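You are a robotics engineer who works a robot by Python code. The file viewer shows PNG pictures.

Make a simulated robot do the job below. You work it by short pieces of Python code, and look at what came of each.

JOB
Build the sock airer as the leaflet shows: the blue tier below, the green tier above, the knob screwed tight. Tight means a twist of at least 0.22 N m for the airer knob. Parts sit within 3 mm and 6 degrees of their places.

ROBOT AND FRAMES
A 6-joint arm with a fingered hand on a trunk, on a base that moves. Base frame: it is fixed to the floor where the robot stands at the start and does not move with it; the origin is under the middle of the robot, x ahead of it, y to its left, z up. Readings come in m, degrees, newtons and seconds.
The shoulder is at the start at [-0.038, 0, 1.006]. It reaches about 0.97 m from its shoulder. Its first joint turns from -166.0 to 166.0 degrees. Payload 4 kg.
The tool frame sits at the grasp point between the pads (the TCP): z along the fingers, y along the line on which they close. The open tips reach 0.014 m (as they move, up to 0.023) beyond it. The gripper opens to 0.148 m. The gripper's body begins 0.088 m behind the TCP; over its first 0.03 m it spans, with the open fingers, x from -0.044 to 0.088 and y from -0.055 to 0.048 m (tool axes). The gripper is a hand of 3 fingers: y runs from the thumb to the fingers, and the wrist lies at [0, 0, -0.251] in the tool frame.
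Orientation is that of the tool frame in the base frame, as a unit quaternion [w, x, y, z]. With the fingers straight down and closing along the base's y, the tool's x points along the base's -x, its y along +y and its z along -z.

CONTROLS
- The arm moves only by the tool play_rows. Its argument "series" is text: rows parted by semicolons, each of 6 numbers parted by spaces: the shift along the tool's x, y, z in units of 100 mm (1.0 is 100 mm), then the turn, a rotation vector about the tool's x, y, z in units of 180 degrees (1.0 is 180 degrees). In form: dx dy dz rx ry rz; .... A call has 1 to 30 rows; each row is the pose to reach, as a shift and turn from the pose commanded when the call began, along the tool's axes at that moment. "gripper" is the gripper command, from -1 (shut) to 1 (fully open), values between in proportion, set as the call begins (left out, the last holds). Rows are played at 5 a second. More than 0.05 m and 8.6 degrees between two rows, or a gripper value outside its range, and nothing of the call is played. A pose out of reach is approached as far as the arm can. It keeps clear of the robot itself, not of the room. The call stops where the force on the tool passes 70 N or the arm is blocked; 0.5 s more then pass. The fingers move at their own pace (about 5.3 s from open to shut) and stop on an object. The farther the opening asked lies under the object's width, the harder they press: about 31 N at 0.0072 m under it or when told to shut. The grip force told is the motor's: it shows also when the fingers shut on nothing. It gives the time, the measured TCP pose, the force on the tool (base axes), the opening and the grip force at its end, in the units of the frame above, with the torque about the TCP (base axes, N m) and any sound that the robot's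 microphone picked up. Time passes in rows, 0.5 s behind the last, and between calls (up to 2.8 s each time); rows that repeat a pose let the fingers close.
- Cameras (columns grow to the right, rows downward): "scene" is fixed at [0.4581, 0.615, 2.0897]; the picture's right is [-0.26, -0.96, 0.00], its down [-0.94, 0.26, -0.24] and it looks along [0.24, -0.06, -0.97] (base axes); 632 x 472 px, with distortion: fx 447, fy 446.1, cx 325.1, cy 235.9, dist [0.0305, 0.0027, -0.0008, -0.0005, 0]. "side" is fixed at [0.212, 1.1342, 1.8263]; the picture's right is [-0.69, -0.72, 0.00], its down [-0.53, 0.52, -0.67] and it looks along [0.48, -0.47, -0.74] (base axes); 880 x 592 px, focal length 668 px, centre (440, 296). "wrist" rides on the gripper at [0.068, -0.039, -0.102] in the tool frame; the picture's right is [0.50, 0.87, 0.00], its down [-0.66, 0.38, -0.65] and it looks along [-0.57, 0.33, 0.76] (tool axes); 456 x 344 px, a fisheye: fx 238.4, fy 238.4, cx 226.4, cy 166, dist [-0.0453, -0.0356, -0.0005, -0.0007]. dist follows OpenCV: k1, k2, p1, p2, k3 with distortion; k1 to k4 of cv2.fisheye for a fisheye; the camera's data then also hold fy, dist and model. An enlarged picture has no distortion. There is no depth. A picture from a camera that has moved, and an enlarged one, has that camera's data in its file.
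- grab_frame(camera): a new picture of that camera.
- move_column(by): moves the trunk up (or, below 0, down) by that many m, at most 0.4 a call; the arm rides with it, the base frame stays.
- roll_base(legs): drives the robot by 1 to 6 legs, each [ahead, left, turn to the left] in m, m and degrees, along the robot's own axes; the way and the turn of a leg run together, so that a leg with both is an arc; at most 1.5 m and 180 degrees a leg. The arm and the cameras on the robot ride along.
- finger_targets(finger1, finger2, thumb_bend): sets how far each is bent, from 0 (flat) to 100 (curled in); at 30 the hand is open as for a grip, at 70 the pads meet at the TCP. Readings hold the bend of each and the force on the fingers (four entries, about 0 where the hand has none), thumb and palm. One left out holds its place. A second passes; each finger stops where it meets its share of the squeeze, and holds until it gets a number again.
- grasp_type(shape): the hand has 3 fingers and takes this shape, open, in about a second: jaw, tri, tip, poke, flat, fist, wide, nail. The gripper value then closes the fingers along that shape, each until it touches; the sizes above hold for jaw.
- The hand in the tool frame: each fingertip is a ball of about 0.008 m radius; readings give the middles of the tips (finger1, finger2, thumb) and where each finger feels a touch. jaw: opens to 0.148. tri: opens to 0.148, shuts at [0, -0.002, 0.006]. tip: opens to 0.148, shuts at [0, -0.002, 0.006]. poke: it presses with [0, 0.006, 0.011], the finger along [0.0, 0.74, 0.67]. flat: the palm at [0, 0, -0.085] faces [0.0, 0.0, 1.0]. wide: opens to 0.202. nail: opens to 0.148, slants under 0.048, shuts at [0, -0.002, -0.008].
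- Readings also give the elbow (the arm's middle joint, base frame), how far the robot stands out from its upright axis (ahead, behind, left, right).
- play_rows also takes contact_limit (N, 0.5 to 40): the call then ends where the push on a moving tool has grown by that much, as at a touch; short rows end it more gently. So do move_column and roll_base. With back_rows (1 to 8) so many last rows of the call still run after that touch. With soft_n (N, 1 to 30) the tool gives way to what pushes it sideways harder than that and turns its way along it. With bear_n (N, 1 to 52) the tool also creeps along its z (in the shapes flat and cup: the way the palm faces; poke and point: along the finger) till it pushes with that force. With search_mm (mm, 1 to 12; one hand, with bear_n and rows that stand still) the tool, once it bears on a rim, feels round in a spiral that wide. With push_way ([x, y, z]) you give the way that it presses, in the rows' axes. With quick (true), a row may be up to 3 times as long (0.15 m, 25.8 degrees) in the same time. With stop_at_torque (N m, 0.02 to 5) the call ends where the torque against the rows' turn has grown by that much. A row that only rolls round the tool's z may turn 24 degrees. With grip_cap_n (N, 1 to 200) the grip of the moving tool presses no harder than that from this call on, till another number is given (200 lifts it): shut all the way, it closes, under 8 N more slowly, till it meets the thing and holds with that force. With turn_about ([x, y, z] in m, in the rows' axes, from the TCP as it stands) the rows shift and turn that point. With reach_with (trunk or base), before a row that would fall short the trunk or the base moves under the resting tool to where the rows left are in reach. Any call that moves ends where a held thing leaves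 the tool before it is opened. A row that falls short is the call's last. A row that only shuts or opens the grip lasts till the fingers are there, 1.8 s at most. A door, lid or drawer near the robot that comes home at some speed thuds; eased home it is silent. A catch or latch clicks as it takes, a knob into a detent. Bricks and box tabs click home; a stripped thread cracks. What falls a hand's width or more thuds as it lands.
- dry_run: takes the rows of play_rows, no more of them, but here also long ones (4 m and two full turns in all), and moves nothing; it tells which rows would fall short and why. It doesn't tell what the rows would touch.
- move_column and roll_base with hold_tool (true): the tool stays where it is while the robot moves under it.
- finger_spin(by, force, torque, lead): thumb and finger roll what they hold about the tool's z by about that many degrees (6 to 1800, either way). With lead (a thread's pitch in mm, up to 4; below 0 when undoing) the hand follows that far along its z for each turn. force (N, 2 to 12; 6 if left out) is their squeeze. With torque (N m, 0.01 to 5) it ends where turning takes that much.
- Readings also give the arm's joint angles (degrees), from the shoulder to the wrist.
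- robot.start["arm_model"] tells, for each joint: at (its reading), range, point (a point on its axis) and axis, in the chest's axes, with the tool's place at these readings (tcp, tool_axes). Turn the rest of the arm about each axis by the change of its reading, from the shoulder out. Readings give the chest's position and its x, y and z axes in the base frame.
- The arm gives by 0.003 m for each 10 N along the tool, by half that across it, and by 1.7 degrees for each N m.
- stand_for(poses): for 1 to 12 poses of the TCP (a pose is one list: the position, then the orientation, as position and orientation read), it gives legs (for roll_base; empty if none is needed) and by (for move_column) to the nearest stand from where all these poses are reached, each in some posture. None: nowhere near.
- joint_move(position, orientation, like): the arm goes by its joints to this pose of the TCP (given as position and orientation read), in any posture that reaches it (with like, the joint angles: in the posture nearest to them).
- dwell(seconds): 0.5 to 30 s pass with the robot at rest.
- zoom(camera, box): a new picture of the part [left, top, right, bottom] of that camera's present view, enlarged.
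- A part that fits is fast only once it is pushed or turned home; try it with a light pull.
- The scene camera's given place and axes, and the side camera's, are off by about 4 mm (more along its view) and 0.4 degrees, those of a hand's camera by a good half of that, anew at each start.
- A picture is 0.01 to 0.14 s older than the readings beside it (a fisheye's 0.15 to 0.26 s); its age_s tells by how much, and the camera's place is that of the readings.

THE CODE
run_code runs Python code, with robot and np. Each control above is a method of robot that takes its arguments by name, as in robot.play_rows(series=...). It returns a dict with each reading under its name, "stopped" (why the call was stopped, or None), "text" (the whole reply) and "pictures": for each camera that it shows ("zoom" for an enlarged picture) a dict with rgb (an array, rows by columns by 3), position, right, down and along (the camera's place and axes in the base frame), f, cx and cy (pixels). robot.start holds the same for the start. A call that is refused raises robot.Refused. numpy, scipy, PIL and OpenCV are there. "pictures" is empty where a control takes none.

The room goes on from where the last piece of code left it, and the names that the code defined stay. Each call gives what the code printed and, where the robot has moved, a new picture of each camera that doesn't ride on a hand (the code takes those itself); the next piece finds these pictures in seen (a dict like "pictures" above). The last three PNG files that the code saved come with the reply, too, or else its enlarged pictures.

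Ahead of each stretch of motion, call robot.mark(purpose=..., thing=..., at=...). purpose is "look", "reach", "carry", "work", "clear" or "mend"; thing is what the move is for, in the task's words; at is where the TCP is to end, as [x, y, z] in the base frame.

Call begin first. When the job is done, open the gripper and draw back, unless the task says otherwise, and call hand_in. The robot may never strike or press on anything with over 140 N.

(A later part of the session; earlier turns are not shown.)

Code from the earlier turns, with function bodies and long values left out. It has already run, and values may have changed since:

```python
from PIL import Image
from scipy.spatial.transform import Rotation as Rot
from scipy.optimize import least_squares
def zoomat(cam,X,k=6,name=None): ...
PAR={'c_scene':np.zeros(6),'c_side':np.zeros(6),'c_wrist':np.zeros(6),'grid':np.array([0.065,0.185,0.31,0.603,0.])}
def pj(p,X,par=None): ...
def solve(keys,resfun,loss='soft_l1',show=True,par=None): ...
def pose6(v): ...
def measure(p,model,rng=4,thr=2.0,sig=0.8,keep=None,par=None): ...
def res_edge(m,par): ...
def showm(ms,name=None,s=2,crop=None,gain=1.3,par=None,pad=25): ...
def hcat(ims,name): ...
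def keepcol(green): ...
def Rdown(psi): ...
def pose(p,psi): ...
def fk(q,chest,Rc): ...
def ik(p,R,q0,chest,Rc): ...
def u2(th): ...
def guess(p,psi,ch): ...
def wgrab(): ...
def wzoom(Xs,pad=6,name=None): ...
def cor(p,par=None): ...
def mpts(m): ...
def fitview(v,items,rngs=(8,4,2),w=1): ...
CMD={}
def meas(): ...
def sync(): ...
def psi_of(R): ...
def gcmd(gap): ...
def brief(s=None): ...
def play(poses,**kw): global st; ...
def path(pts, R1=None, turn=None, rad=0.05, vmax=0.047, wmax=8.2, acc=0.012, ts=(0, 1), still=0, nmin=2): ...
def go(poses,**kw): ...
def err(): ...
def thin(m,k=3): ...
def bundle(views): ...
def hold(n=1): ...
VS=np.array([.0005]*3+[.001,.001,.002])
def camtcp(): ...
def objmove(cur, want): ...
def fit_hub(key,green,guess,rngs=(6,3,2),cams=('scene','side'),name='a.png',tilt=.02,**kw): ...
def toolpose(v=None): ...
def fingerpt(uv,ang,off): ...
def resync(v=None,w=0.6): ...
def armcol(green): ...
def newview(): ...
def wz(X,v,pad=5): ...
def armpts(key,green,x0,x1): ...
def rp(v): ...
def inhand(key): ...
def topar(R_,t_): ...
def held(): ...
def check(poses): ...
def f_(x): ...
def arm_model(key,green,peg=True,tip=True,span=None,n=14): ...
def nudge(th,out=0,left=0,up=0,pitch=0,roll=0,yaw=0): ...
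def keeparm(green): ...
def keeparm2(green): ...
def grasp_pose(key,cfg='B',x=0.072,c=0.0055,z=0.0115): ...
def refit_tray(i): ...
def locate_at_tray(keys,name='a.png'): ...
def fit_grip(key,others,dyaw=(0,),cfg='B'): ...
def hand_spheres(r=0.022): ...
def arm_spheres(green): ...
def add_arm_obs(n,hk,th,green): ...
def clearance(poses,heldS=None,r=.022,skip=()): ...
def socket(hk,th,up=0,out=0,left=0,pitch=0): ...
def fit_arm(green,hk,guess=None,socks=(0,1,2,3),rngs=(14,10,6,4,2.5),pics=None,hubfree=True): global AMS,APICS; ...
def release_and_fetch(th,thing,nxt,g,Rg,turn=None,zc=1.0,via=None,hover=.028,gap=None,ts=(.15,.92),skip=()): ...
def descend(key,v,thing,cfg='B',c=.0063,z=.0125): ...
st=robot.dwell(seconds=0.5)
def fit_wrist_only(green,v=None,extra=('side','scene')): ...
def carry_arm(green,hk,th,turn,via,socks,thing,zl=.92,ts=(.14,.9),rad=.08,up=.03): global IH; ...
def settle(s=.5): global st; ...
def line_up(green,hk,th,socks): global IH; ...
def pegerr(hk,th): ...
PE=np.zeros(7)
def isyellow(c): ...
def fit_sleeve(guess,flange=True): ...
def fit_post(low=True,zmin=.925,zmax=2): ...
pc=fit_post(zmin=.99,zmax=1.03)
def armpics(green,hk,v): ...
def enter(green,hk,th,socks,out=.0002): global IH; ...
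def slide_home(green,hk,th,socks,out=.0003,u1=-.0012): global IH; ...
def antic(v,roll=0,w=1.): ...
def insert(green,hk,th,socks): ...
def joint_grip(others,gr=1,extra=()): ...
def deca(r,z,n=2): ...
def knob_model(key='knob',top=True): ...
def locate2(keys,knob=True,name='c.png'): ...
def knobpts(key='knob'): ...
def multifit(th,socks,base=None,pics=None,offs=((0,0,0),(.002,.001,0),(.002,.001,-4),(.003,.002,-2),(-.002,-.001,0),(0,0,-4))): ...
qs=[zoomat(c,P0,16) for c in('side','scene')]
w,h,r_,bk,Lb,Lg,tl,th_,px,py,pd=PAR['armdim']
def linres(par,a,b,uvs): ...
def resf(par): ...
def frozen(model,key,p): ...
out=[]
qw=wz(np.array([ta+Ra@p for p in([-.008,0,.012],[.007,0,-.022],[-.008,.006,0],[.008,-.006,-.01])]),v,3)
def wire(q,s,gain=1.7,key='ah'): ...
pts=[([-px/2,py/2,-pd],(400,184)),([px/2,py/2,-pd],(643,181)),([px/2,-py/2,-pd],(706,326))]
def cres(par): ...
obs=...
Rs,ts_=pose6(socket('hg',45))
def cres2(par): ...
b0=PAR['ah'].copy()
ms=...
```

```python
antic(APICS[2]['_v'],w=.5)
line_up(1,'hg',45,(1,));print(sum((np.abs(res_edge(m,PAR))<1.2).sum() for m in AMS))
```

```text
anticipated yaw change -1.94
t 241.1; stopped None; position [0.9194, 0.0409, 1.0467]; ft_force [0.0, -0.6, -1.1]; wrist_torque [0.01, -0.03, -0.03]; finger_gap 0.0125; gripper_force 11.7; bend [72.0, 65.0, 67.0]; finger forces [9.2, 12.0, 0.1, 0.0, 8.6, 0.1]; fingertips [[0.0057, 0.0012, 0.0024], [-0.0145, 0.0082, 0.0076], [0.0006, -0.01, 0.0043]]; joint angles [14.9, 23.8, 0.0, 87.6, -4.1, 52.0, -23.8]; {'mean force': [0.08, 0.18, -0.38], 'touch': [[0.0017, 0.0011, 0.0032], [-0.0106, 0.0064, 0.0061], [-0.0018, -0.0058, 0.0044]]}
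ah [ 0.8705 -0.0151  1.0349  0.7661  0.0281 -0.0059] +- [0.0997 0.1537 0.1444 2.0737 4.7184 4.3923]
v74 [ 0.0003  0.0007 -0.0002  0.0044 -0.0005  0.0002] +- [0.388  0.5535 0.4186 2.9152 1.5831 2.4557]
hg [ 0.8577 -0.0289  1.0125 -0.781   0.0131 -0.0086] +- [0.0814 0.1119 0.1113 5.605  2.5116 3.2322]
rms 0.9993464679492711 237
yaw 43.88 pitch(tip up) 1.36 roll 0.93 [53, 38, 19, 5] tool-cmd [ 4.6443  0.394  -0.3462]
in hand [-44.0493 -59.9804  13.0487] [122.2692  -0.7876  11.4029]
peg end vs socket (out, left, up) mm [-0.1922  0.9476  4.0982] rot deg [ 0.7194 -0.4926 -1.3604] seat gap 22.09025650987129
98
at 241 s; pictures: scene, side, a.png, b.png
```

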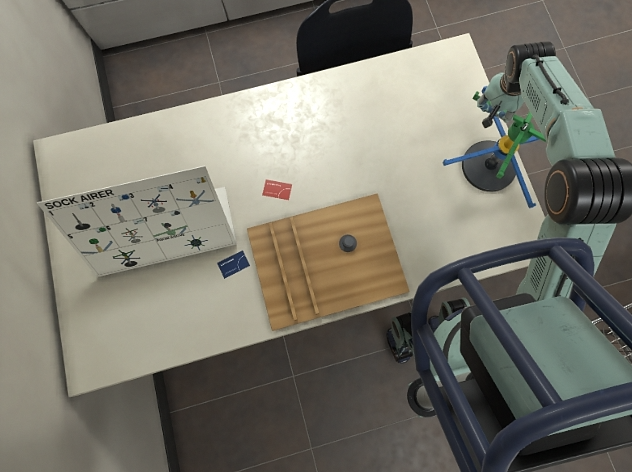

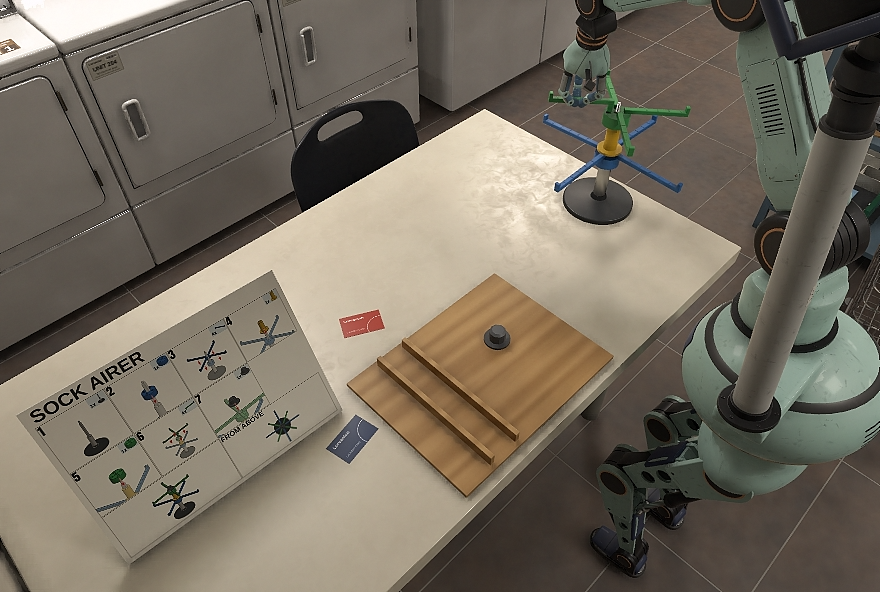

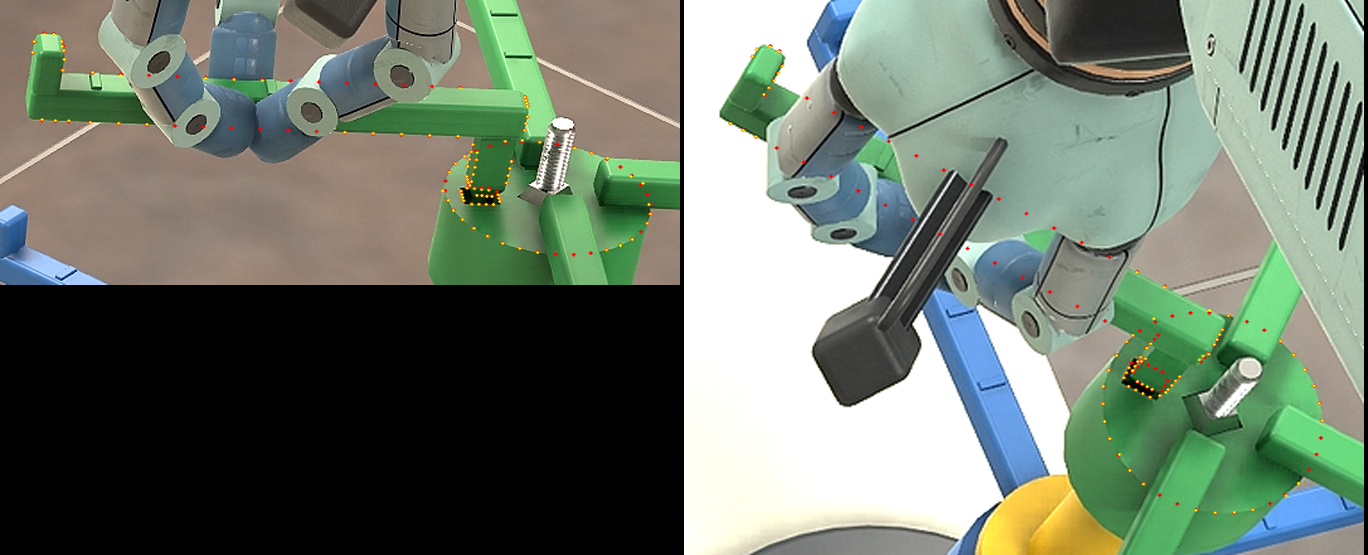

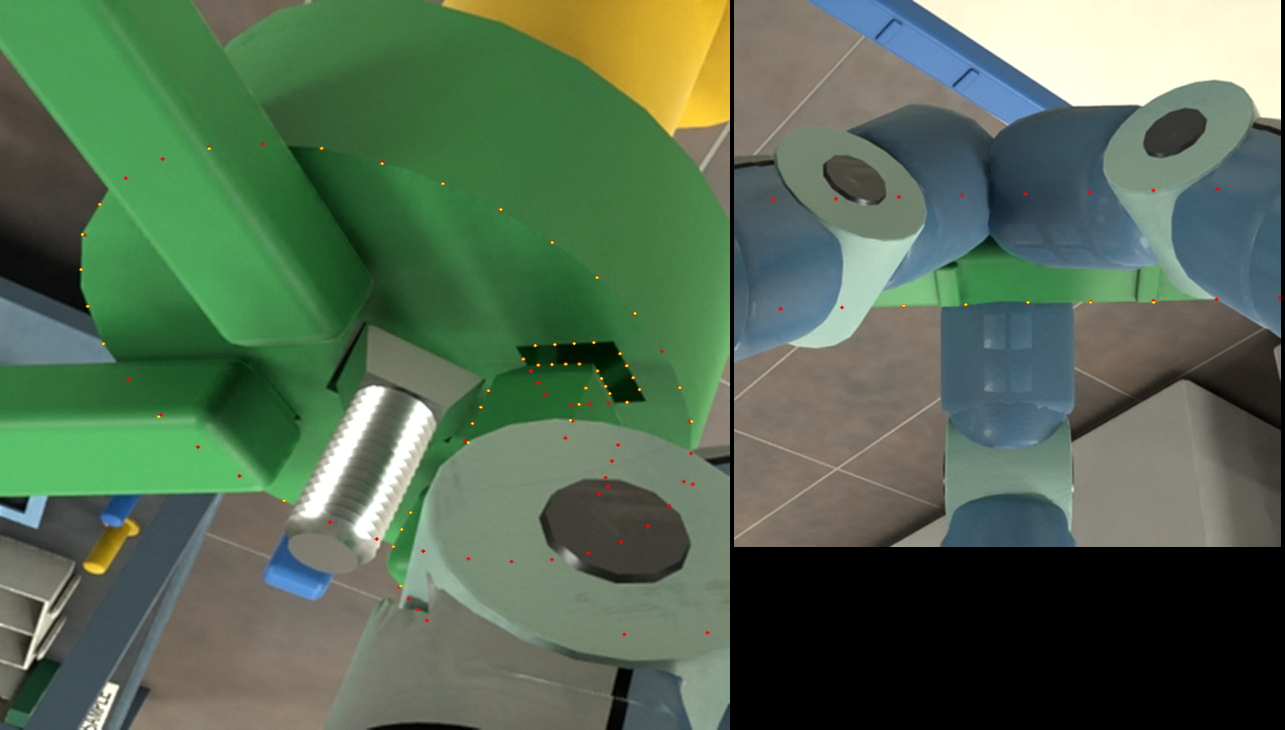

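```python
IH=inhand('ah')
rows=[nudge(45,.3,-.2,-u,0,0,.6) for u in(1.5,3.5,5.5,7,7)]
go(rows,contact_limit=3);brief()
fit_arm(1,'hg',socks=(1,),rngs=(20,14,10,6,4,2.5));pegerr('hg',45)
if np.abs(PE[:2]).max()<1.0 and np.abs(PE[3:6]).max()<2 and PE[6]<18.3: slide_home(1,'hg',45,())
```

```text
t 242.3; stopped None; position [0.9212, 0.0399, 1.0402]; ft_force [0.0, 0.1, 0.6]; wrist_torque [0.0, 0.01, 0.0]; finger_gap 0.0126; gripper_force 12.3; bend [72.0, 65.0, 67.0]; finger forces [9.1, 12.5, 0.0, 0.0, 9.3, 0.1]; fingertips [[0.0057, 0.0012, 0.0024], [-0.0164, 0.0085, 0.0065], [0.0006, -0.01, 0.0043]]; joint angles [14.9, 24.4, 0.0, 87.8, -4.0, 51.2, -24.3]; {'touch': [[0.0019, 0.0007, 0.0035], [-0.0109, 0.0042, 0.0066], [-0.0015, -0.0065, 0.004]], "joints allow a turn about the tool's z of": [190.0, -140.0]}
ah [ 0.8709 -0.0147  1.0302  0.7528  0.0019 -0.    ] +- [ 0.1225  0.1766  0.1867  2.6105 11.0693  8.7792]
v75 [-0.0005  0.0015  0.0007 -0.0003  0.0006  0.0006] +- [0.4255 0.4443 0.4155 1.4343 1.6558 2.5173]
hg [ 0.8577 -0.0287  1.0125 -0.7727  0.0082 -0.005 ] +- [0.0892 0.1264 0.1253 6.5021 2.6159 3.2958]
rms 1.1405621784248507 201
yaw 43.13 pitch(tip up) 0.08 roll 0.08 [43, 32, 10, 5] tool-cmd [ 5.5424 -0.1457 -0.1063]
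in hand [-42.7951 -60.8259  10.8142] [121.2253   0.6368  10.7414]
peg end vs socket (out, left, up) mm [-0.2574  0.3095 -0.4489] rot deg [-0.0548  0.4564 -2.5982] seat gap 17.549286559720876
at 242 s; pictures: scene, side, a.png, b.png
```

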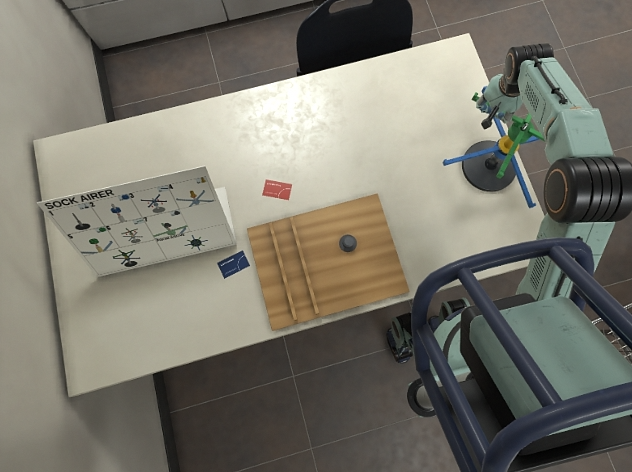

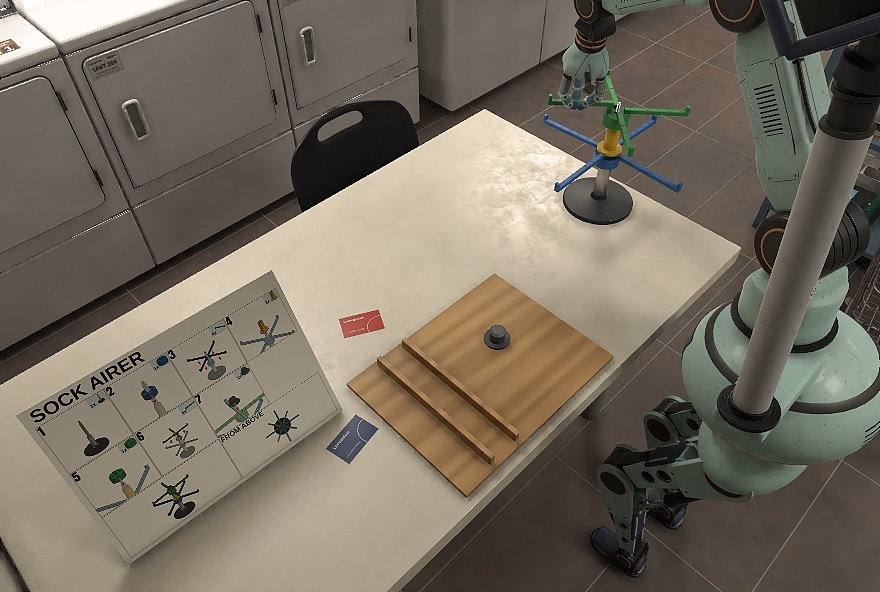

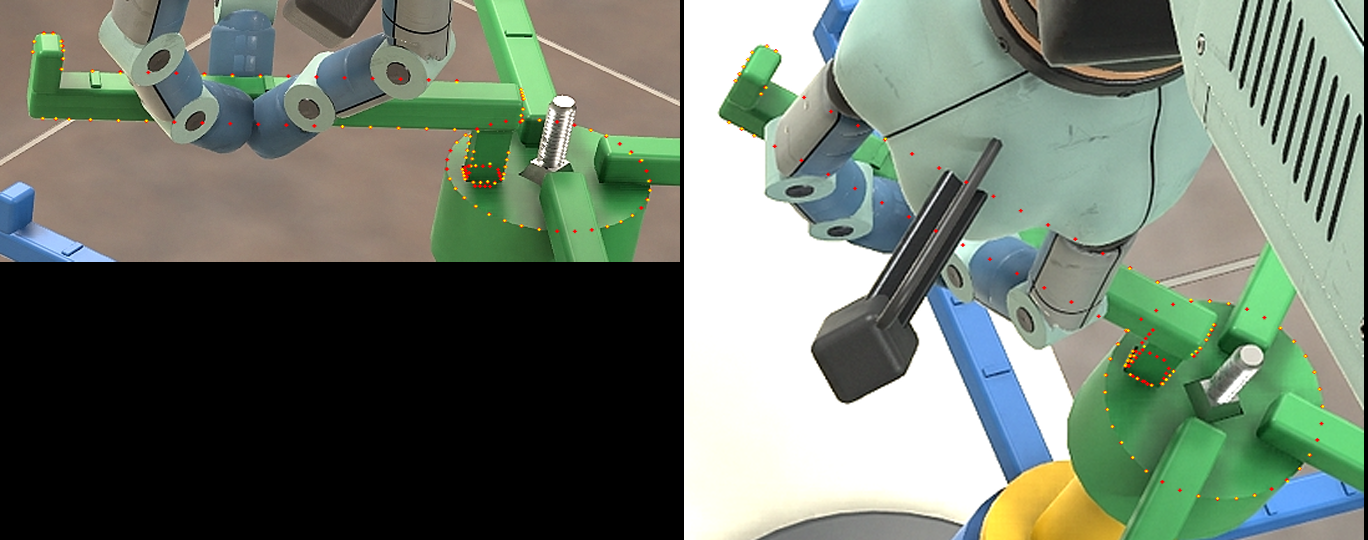

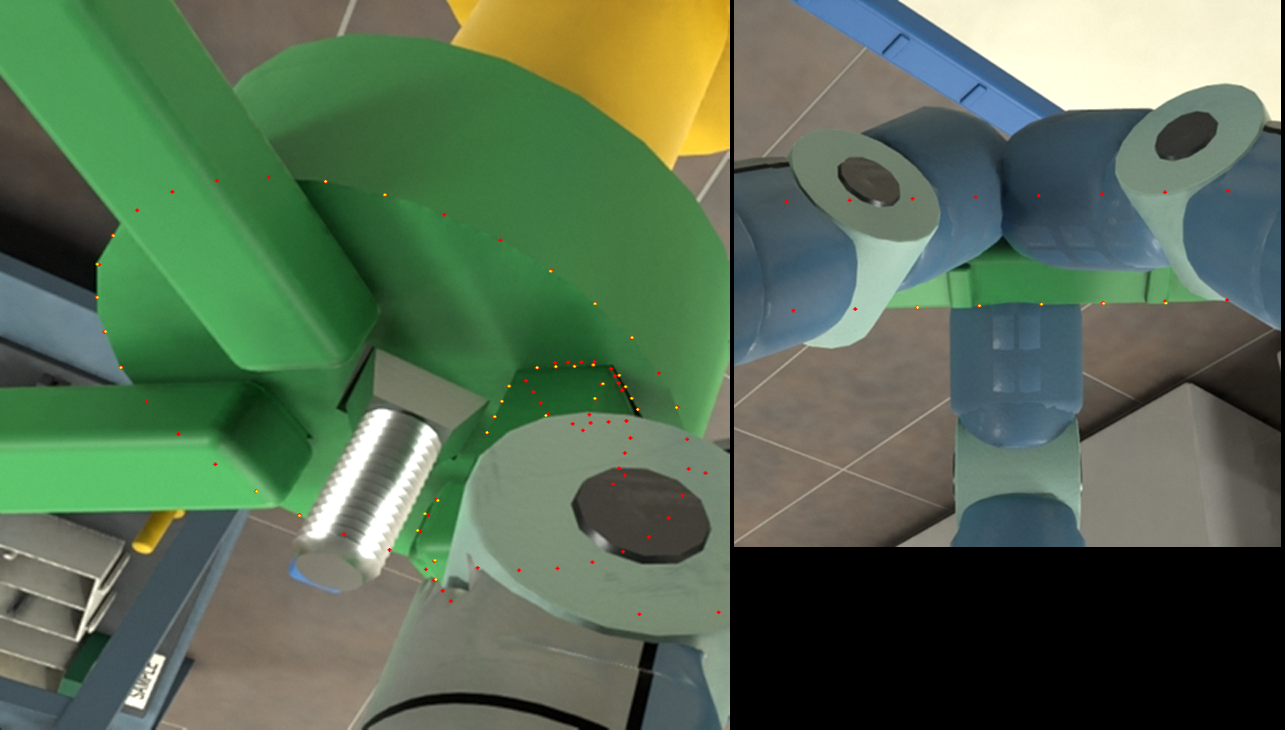

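```python
PAR['hg'][3]=-.780
IH=inhand('ah');u0=PAR['ah'][2]-socket('hg',45)[2]
us=np.r_[u0+.0003,u0-.001,np.linspace(u0-.003,-.001,6)]
rows=[objmove(held(),socket('hg',45,u,.0003)) for u in us]
go(rows+rows[-1:],contact_limit=3);brief()
fit_arm(1,'hg',socket('hg',45,.0003),socks=(),rngs=(6,4,2.5));pegerr('hg',45)
```

```text
t 244.3; stopped None; position [0.9207, 0.0418, 1.0214]; ft_force [-0.2, -0.8, 0.9]; wrist_torque [-0.02, 0.0, 0.06]; finger_gap 0.0128; gripper_force 12.3; bend [72.0, 65.0, 67.0]; finger forces [9.6, 13.4, 0.1, 0.0, 9.9, 0.0]; fingertips [[0.0057, 0.0012, 0.0024], [-0.0164, 0.0085, 0.0065], [0.0006, -0.01, 0.0043]]; joint angles [15.0, 25.4, 0.0, 89.6, -3.2, 48.4, -26.4]; {'touch': [[0.0019, 0.0008, 0.0042], [-0.0108, 0.005, 0.0063], [-0.0015, -0.0066, 0.0034]], "joints allow a turn about the tool's z of": [200.0, -140.0]}
ah [ 0.8717 -0.0129  1.0126  0.7977  0.0524  0.0217] +- [ 0.2476  0.2592  0.2227  4.0599 32.8533 34.4712]
v76 [-0.0001 -0.0002 -0.0004  0.0001  0.0001  0.    ] +- [0.391  0.541  0.4943 1.4417 1.4833 2.6692]
hg [ 0.8582 -0.0286  1.0124 -0.78    0.0015  0.0043] +- [ 0.0966  0.1554  0.1308 30.      2.9773  3.1223]
rms 1.2430117833557968 116
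yaw 45.67 pitch(tip up) 1.28 roll 2.98 [17, 18, 4, 0] tool-cmd [ 6.298  -0.2355 -1.5305]
in hand [-41.4431 -60.3149   8.4969] [121.8411  -0.4885  13.3217]
peg end vs socket (out, left, up) mm [  1.6603   2.3083 -17.6857] rot deg [ 2.7534 -1.3811  0.4   ] seat gap 0.29184062062515004
at 244 s; pictures: scene, side, a.png, b.png
```

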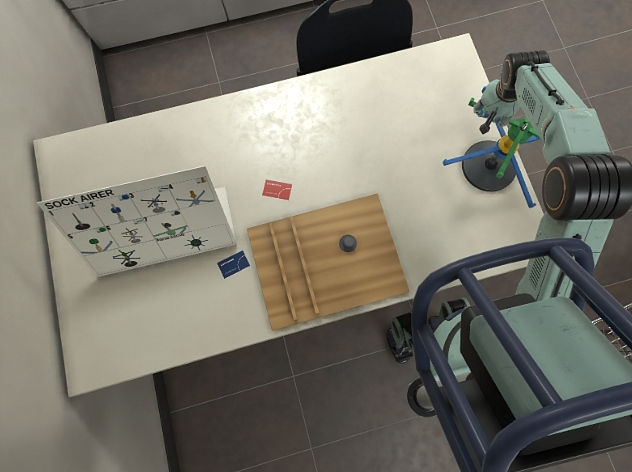

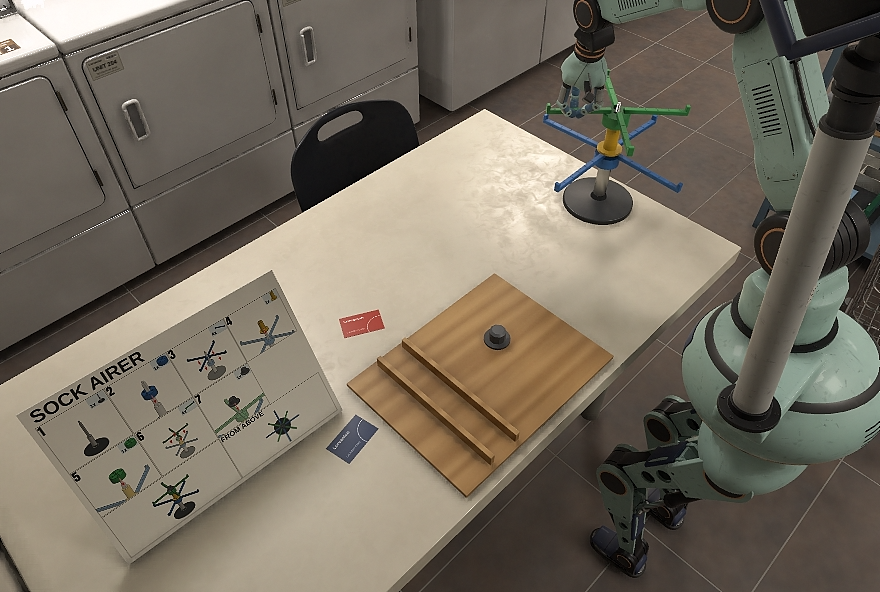

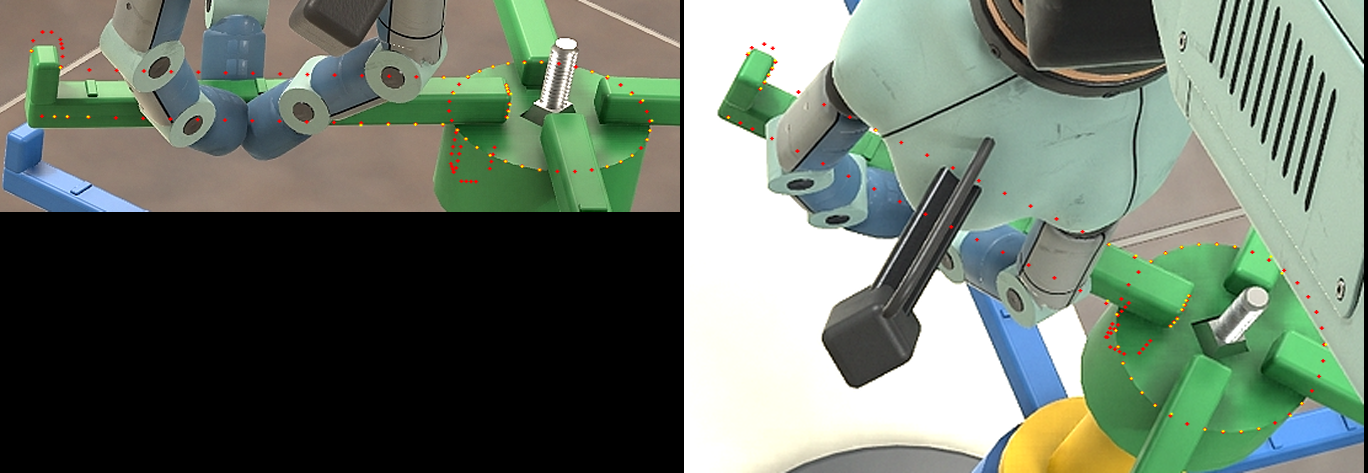

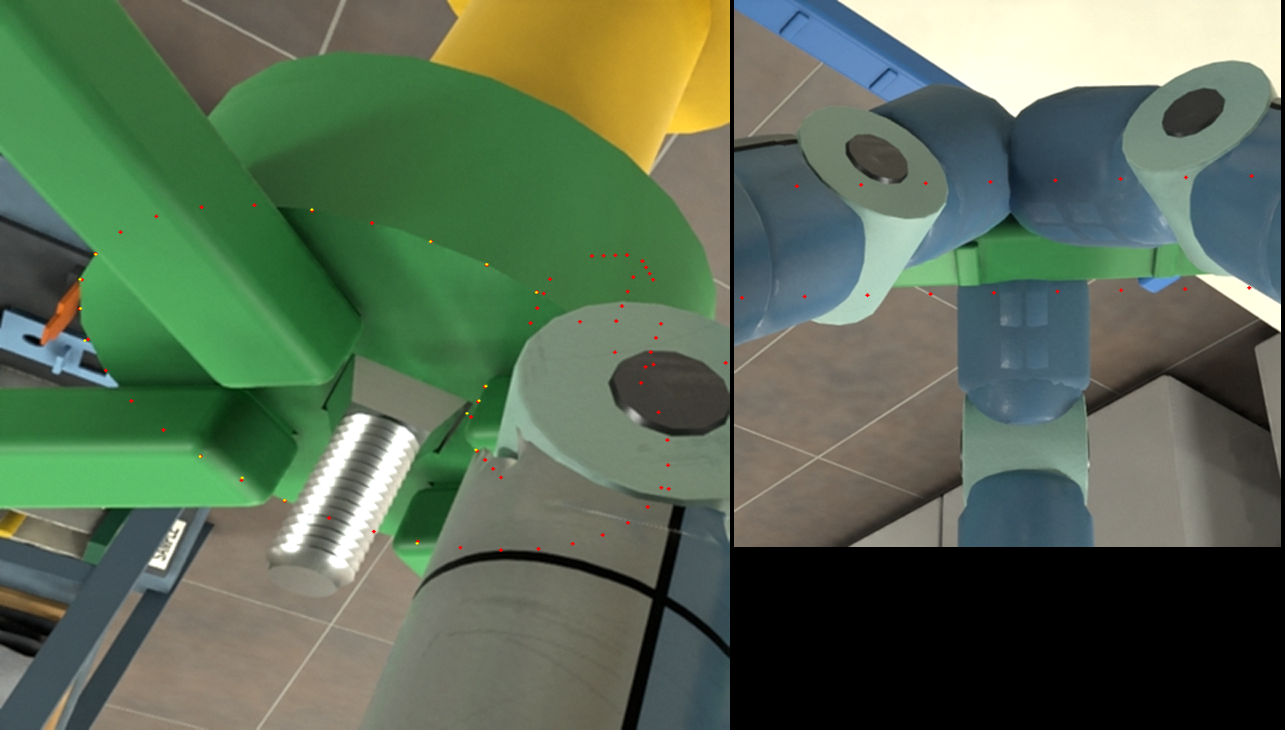

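```python
PAR[APICS[2]['_v']][:]=0
fit_arm(1,'hg',socket('hg',45,0),socks=(),rngs=(16,10,6,4,2.5),pics=APICS);pegerr('hg',45)
if abs(PE[6])<1:
    gk=PAR['knob'][:3]+[0,0,.0235];Rk=Rdown(0)
    release_and_fetch(45,'green arm','knob',gk,Rk,zc=1.11,via=[[.82,.27,1.07]],hover=.04,gap=.05)
    add_arm_obs('g45','hg',45,1)
    settle(.5)
    v=locate2([],True);print(gk)
```

```text
ah [ 0.8721 -0.0143  1.0123  0.7926  0.0118  0.0361] +- [ 0.2174  0.2515  0.3128  3.5044 16.2087 16.7396]
v76 [-0.0003  0.0001 -0.0003 -0.0001  0.0018  0.0038] +- [0.8543 0.5083 0.4709 1.4371 3.9886 4.3867]
hg [ 0.8582 -0.0287  1.0123 -0.78    0.0005  0.0047] +- [ 0.099   0.1586  0.1339 29.9999  3.1524  3.1887]
rms 1.1897893705464333 131
yaw 45.43 pitch(tip up) -0.97 roll 1.95 [27, 20, 2, 5] tool-cmd [ 6.2518  0.2248 -1.529 ]
in hand [-43.0697 -60.5461   9.1543] [121.78     1.7335  12.2245]
peg end vs socket (out, left, up) mm [  0.2631   0.8173 -17.9348] rot deg [1.7325 0.8043 0.1039] seat gap 0.05467536426251307
rows 20 min [-36.   8.   0.  85. -12.  26. -46.] max [ 15.  36.   0. 115.  -3.  56. -26.] err 0.0
clearance {'post': (48, 1), 'hubg': (41, 1), 'g135': (42, 1)} of 20
t 245.5; stopped None; position [0.9207, 0.0421, 1.0216]; ft_force [0.5, 0.2, -0.1]; wrist_torque [-0.01, 0.0, -0.03]; finger_gap 0.0306; gripper_force 0.0; bend [62.0, 62.0, 62.0]; finger forces [0.1, 0.0, 0.0, 0.0, 0.0, 0.0]; fingertips [[0.0198, 0.0107, 0.0055], [-0.0214, 0.012, 0.0058], [-0.0009, -0.0224, 0.0064]]; joint angles [15.0, 25.3, 0.0, 89.6, -3.1, 48.3, -26.4]; {'mean force': [0.08, 0.11, -0.11], "joints allow a turn about the tool's z of": [200.0, -140.0]}
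t 249.6; stopped None; position [0.7335, 0.4722, 0.8335]; ft_force [-0.5, 0.3, 0.3]; wrist_torque [0.0, 0.0, -0.01]; finger_gap 0.0492; gripper_force 0.2; bend [57.0, 57.0, 57.0]; finger forces [0.1, 0.0, 0.1, 0.1, 0.1, 0.0]; fingertips [[0.0284, 0.0155, 0.0058], [-0.0277, 0.0167, 0.0056], [0.0002, -0.0326, 0.0061]]; joint angles [-34.9, 35.4, 0.0, 112.8, -10.1, 25.7, -46.4]; {'mean force': [0.2, 0.08, -0.49], "joints allow a turn about the tool's z of": [220.0, -120.0]}
t 250.1; stopped None; position [0.7335, 0.4721, 0.8337]; ft_force [-0.5, 0.5, 0.7]; wrist_torque [-0.02, 0.04, 0.02]; finger_gap 0.0492; gripper_force 0.1; bend [57.0, 57.0, 57.0]; finger forces [0.0, 0.1, 0.0, 0.0, 0.0, 0.0]; fingertips [[0.0284, 0.0155, 0.0058], [-0.0277, 0.0167, 0.0056], [0.0002, -0.0326, 0.0061]]; joint angles [-34.9, 35.4, 0.0, 112.8, -10.1, 25.7, -46.4]; {'mean force': [0.27, 0.02, 0.06]}
v77 [-0.0003  0.0009  0.0006  0.0004  0.      0.0005] +- [0.237  0.3005 0.1826 1.3655 1.2718 3.068 ]
rms 0.22317429459479998 92
cmd [0.7327 0.4726 0.8328] fit [0.7326 0.4728 0.8349] cam [0.7329 0.4718 0.8343] rot [ 0.1218 -0.1918  0.142 ]
[0.7327 0.4726 0.7928]
at 250 s; pictures: scene, side, a.png, b.png, c.png
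```

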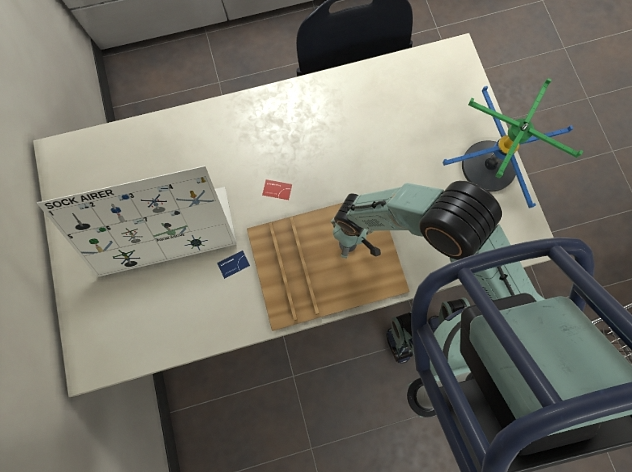

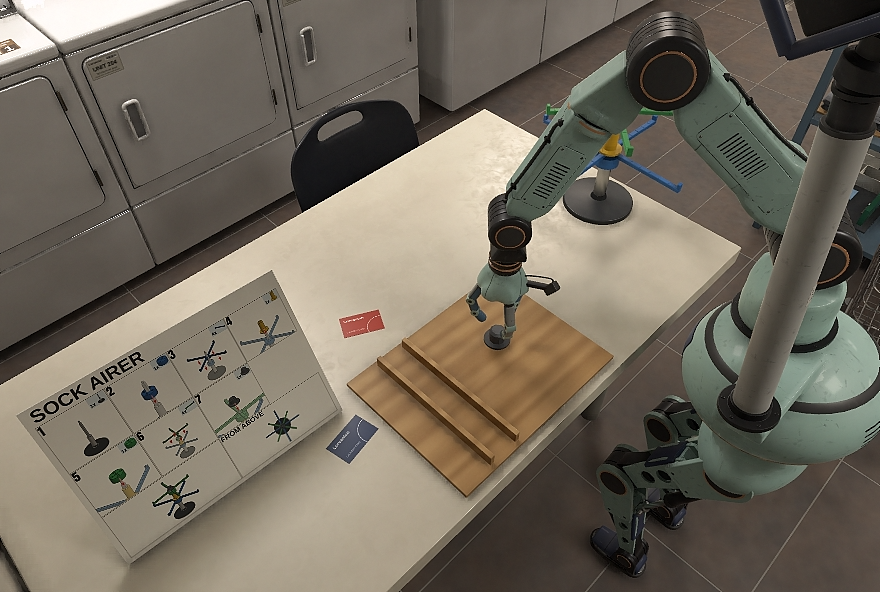

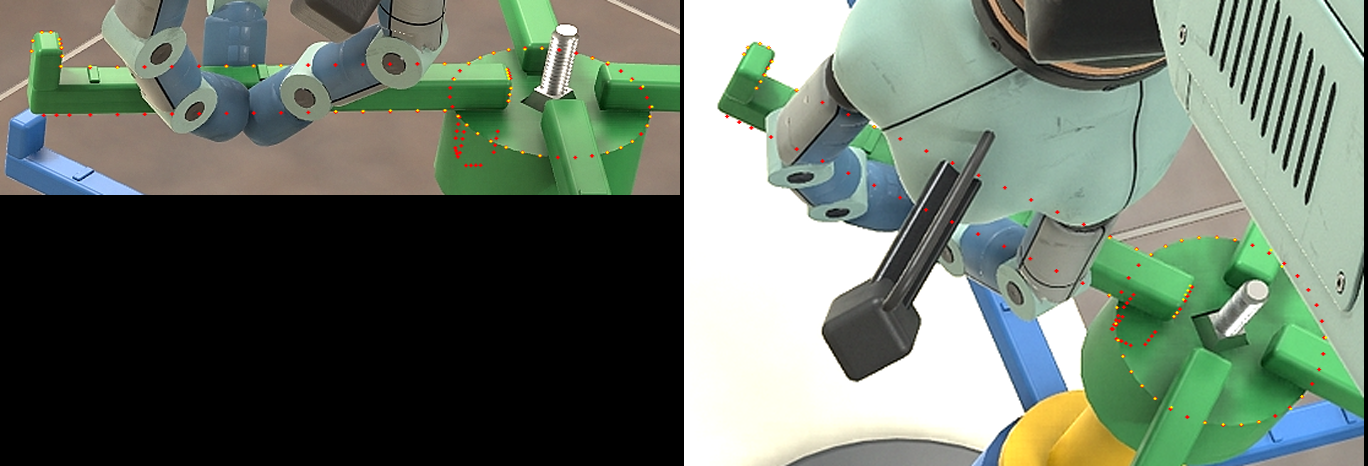

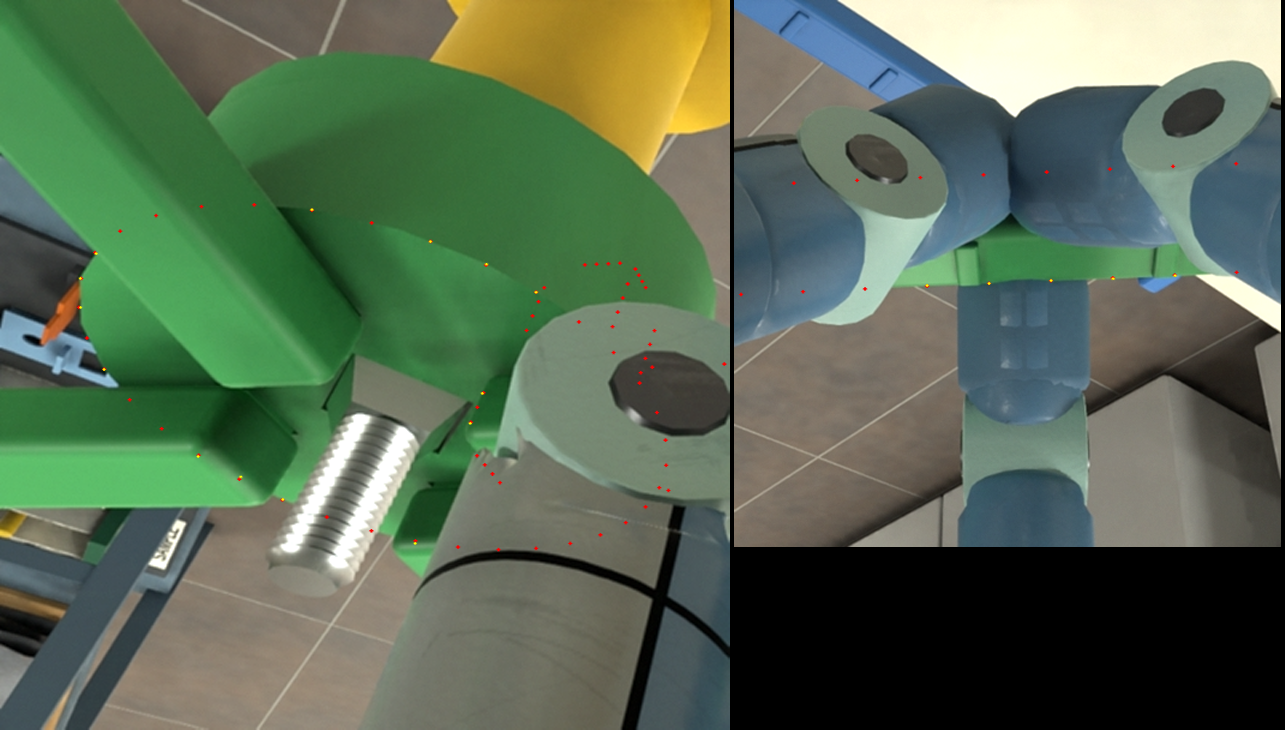

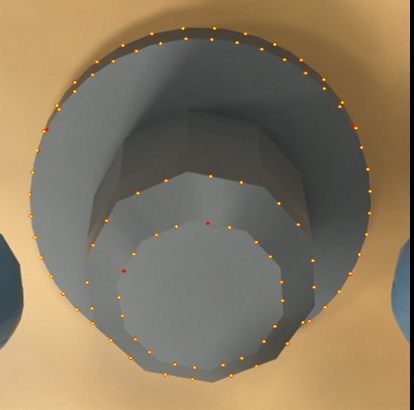

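```python
CMD['p'],CMD['R']=toolpose(v)
robot.mark(purpose='reach',thing='knob',at=[float(x) for x in gk])
go(path([gk],Rk,vmax=.008,acc=.005),gripper=gcmd(.044),contact_limit=5);brief();wgrab();print(camtcp(),gk)
def isknob(c):
    return c.max()<125 and (c.max()-c.min())<.2*c.max()+5
def keepknob(i,a,b,e): return isknob(a) or isknob(b)
def fit_knob(guess,rngs=(10,6,4,2.5),fixz=None,stud=False,hub=False,tilt=.03,yawscan=False):
    global KMS
    PAR['kh']=np.array(guess,float);g0=PAR['kh'].copy();v=newview();wgrab()
    pics=[zoomat(c,g0[:3]+[0,0,.008],8) for c in('side','scene')]+[wz(knobpts('kh'),v,6)]
    def run():
        for rng in rngs:
            ms=[measure(q,frozen(knob_model('kh'),'kh',q),rng*(1.5 if q.get('_v') else 1),keep=keepknob,thr=1.2) for q in pics];ms[2]['sd']=.8
            r=solve(['kh',v],lambda par:[res_edge(m,par) for m in ms]+[par[v]/VS,(par['kh']-g0)/[.003,.003,.003,.5,tilt,tilt]],show=False,loss='cauchy')
        return (np.abs(r.fun)<1).sum(),PAR['kh'].copy(),PAR[v].copy(),ms
    out=[]
    for dy in (np.radians(np.arange(-18,18,6)) if yawscan else [0]):
        PAR['kh']=g0.copy();PAR['kh'][3]+=dy;PAR[v]=np.zeros(6);out.append(run())
    sc,PAR['kh'],PAR[v],ms=max(out,key=lambda a:a[0]);KMS=ms
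    tp,tR=toolpose(v);Ra,ta=pose6(PAR['kh'])
    print('knob',PAR['kh'][:3].round(5),np.degrees(PAR['kh'][3:]).round(2),sc,[len(m['idx']) for m in ms],'view',PAR[v],'tool-cmd',(tp-CMD['p'])*1000,'in hand',tR.T@(ta-tp)*1000,'axis',np.degrees(tR.T@Ra[:,2])[:2])
    hcat([showm([m],None,520,True,gain=1.8,pad=45) for m in ms],'a.png');return v
if not st['stopped'] and abs(camtcp()[2]-gk[2])<.003:
    go(hold(1),gripper=-1,grip_cap_n=12);brief();v=fit_knob(PAR['knob'])
```

```text
t 252.4; stopped None; position [0.7336, 0.4714, 0.7904]; ft_force [0.7, -0.2, 0.0]; wrist_torque [0.02, 0.01, 0.0]; finger_gap 0.0438; gripper_force 0.0; bend [58.0, 58.0, 58.0]; finger forces [0.0, 0.0, 0.0, 0.1, 0.0, 0.0]; fingertips [[0.0258, 0.0149, 0.0059], [-0.0258, 0.0158, 0.0069], [0.0, -0.0298, 0.0059]]; joint angles [-34.6, 41.3, 0.0, 111.6, -12.1, 21.1, -44.6]; {"joints allow a turn about the tool's z of": [210.0, -130.0]}
[0.7327 0.4728 0.7896] [0.7327 0.4726 0.7928]
at 252 s; pictures: scene, side
```

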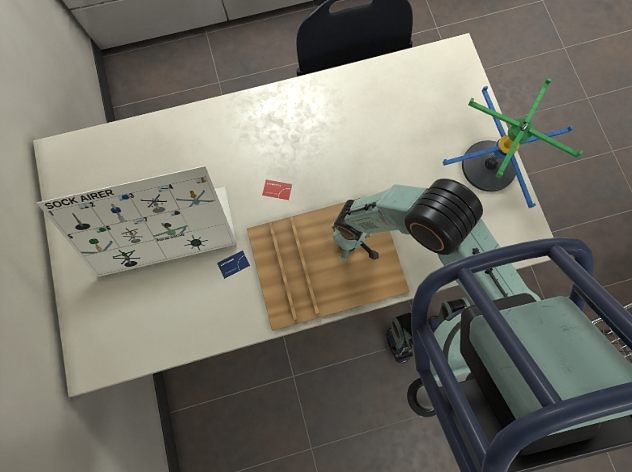

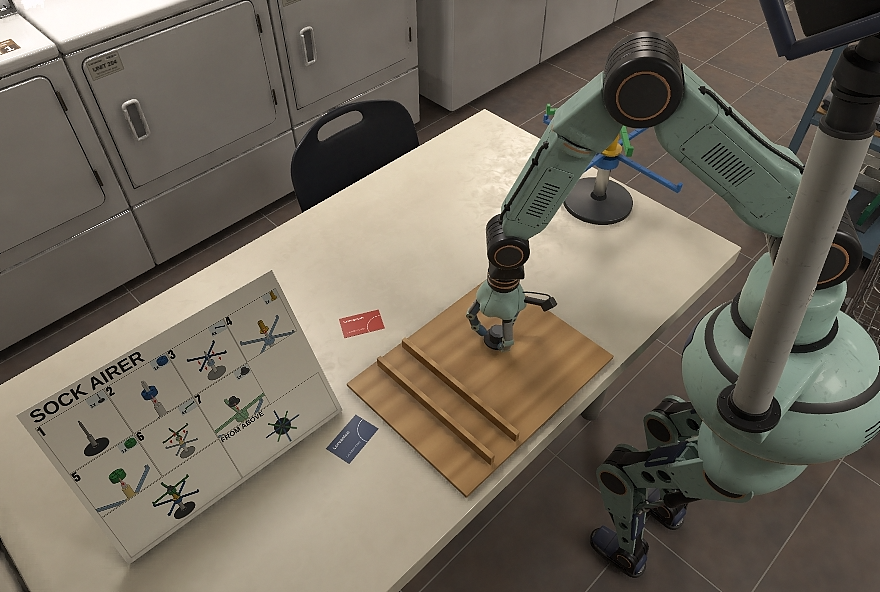

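```python
go([(CMD['p']+[0,0,.001],CMD['R'])],gripper=-1,grip_cap_n=12);brief()
if st['gripper_force']<9: go(hold(1),gripper=-1);brief()
v=fit_knob(PAR['knob'])
print(fit_post(zmin=1.02),pc)
```

```text
t 253.0; stopped None; position [0.7345, 0.4714, 0.7911]; ft_force [0.2, 0.6, 0.3]; wrist_torque [-0.04, 0.0, 0.02]; finger_gap 0.0316; gripper_force 0.3; bend [61.0, 61.0, 61.0]; finger forces [0.8, 0.7, 0.0, 0.0, 1.2, 0.0]; fingertips [[0.0209, 0.0117, 0.0055], [-0.0209, 0.0123, 0.0064], [-0.0001, -0.024, 0.0066]]; joint angles [-34.5, 41.1, 0.0, 111.6, -11.9, 21.3, -44.7]; {'touch': [[0.014, 0.0089, 0.0054], [-0.0147, 0.0082, 0.0062], [0.0005, -0.0168, 0.0057]], "joints allow a turn about the tool's z of": [210.0, -130.0]}
t 253.6; stopped None; position [0.7343, 0.4715, 0.7908]; ft_force [1.0, 0.2, -0.5]; wrist_torque [0.01, -0.01, 0.01]; finger_gap 0.0302; gripper_force 12.2; bend [63.0, 62.0, 62.0]; finger forces [10.4, 10.5, 0.0, 0.0, 10.4, 0.0]; fingertips [[0.019, 0.0114, 0.0054], [-0.0203, 0.011, 0.0048], [0.0007, -0.0217, 0.005]]; joint angles [-34.5, 41.1, 0.0, 111.6, -12.0, 21.2, -44.7]; {'mean force': [-0.06, -0.05, 0.68], 'touch': [[0.0138, 0.0092, 0.0061], [-0.0154, 0.0096, 0.0053], [0.0004, -0.0171, 0.0046]], "joints allow a turn about the tool's z of": [210.0, -130.0]}
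knob [0.7331 0.4733 0.7697] [-0.34  0.63 -0.63] 132 [48, 46, 67] view [ 0.0002  0.0007  0.0009 -0.0002 -0.0001  0.    ] tool-cmd [ 0.1999  0.2278 -1.4394] in hand [-0.1274  0.3398 22.7215] axis [ 0.3948 -0.4203]
post [ 0.8581 -0.0285  1.0117  0.0087] +- [ 0.1171  0.1427  0.0511 30.    ]
rms 1.5693103571113107 27
[ 0.8581 -0.0285] [ 0.8579 -0.0286]
at 254 s; pictures: scene, side, a.png
```

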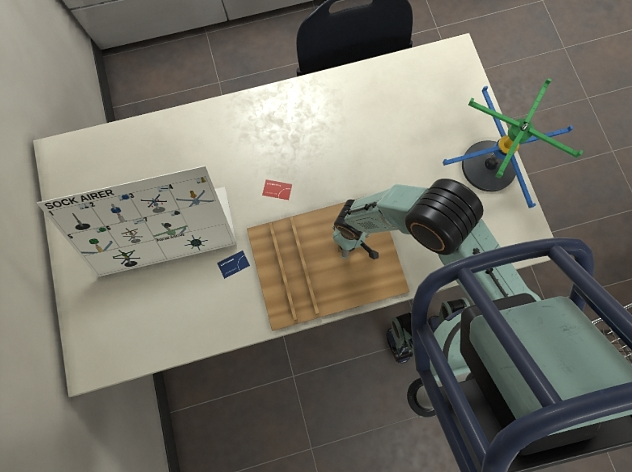

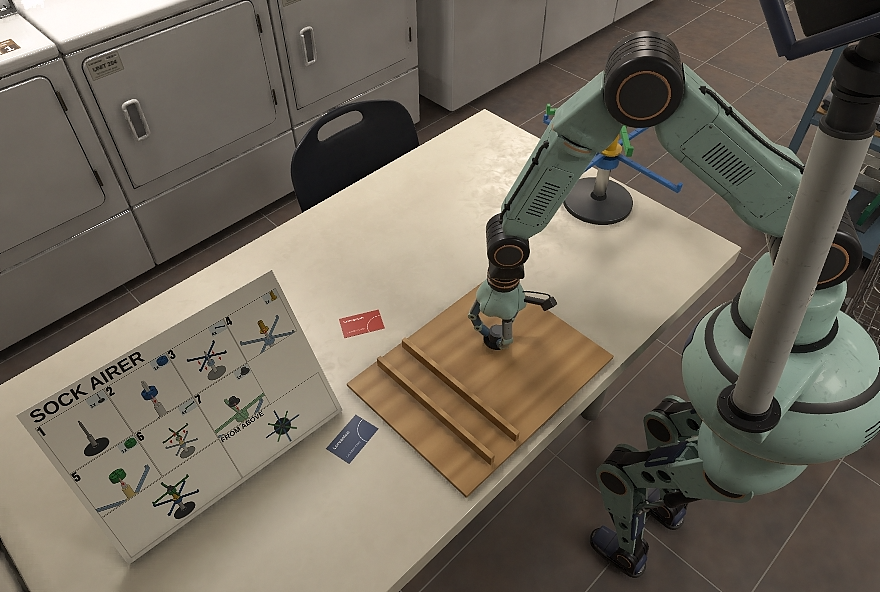

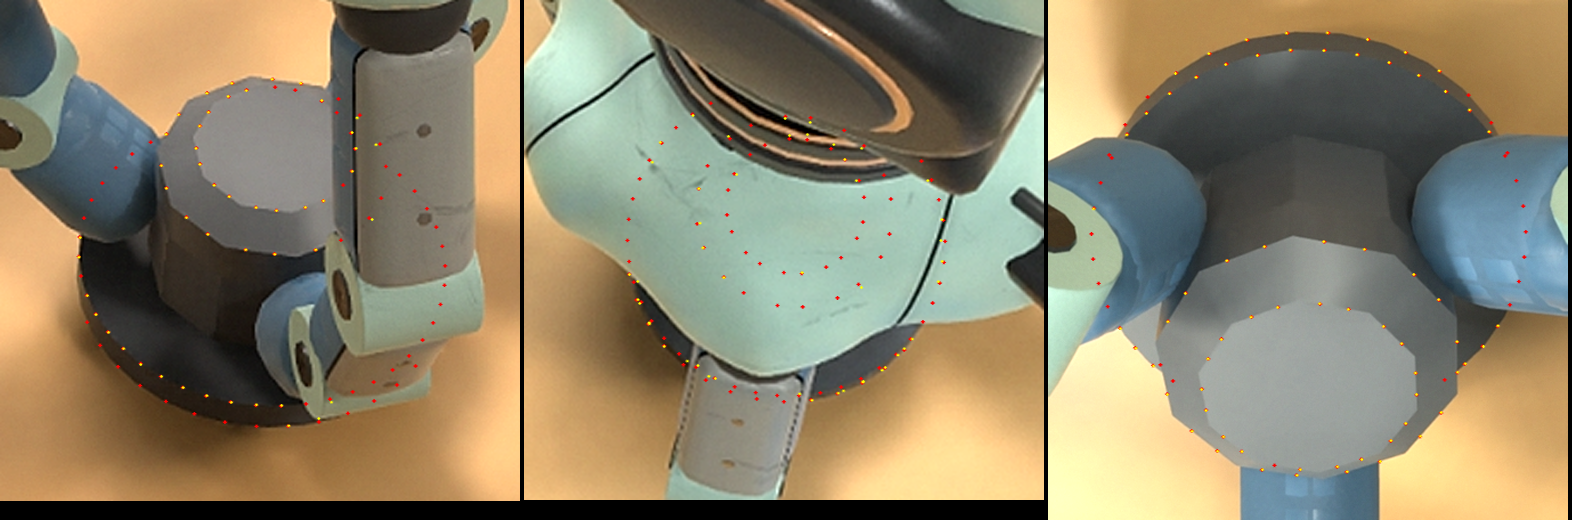

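```python
CMD['p'],CMD['R']=toolpose(v);IH=inhand('kh')
p1=np.r_[pc[:2],1.047+.0227];R1=Rdown(50)
robot.mark(purpose='carry',thing='knob',at=[float(pc[0]),float(pc[1]),1.055])
KS=np.array([[.022*np.cos(a),.022*np.sin(a),.003,.005] for a in np.arange(12)*np.pi/6]+[[0,0,.016,.016]])
p0=CMD['p']
rows=path([np.r_[p0[:2],.96],[.79,.26,1.12],p1+[0,0,.055],p1],R1,rad=.07,ts=(.12,.88),still=2)
assert check(rows) and clearance(rows,KS,skip=('post',))>.003
go(rows);settle(.8)
v=fit_knob(held(),rngs=(20,14,10,6,4,2.5))
zoomat('side',[*pc[:2],1.04],8,'b.png');
```

```text
rows 22 min [ -35.    4.    0.   81.  -11.   22. -168.] max [ 26.  40.   0. 113.   4.  73. -45.] err 0.0
clearance {'hubg': (33, 20), 'g315': (19, 20), 'g225': (19, 20), 'g135': (19, 20), 'g45': (20, 20)} of 22
t 258.9; stopped None; position [0.8604, -0.0289, 1.0719]; ft_force [-0.3, 0.5, -1.2]; wrist_torque [0.01, -0.03, 0.02]; finger_gap 0.0303; gripper_force 12.2; bend [63.0, 62.0, 62.0]; finger forces [10.6, 10.4, 0.0, 0.1, 10.9, 0.1]; fingertips [[0.019, 0.0114, 0.0054], [-0.0203, 0.011, 0.0048], [0.0007, -0.0217, 0.005]]; joint angles [26.2, 24.2, 0.0, 82.7, 3.2, 66.7, -167.1]; {'mean force': [-0.15, 0.04, -0.2], 'touch': [[0.014, 0.0084, 0.006], [-0.0145, 0.0077, 0.0052], [-0.0002, -0.0167, 0.0055]]}
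knob [ 0.8589 -0.0273  1.0496] [49.48 -0.14  0.66] 195 [73, 76, 65] view [-0.001   0.0005  0.0009  0.0001  0.      0.0004] tool-cmd [1.326  1.0848 2.6134] in hand [-0.1902  0.3289 22.7196] axis [-0.0566 -0.2108]
at 259 s; pictures: scene, side, a.png, b.png
```

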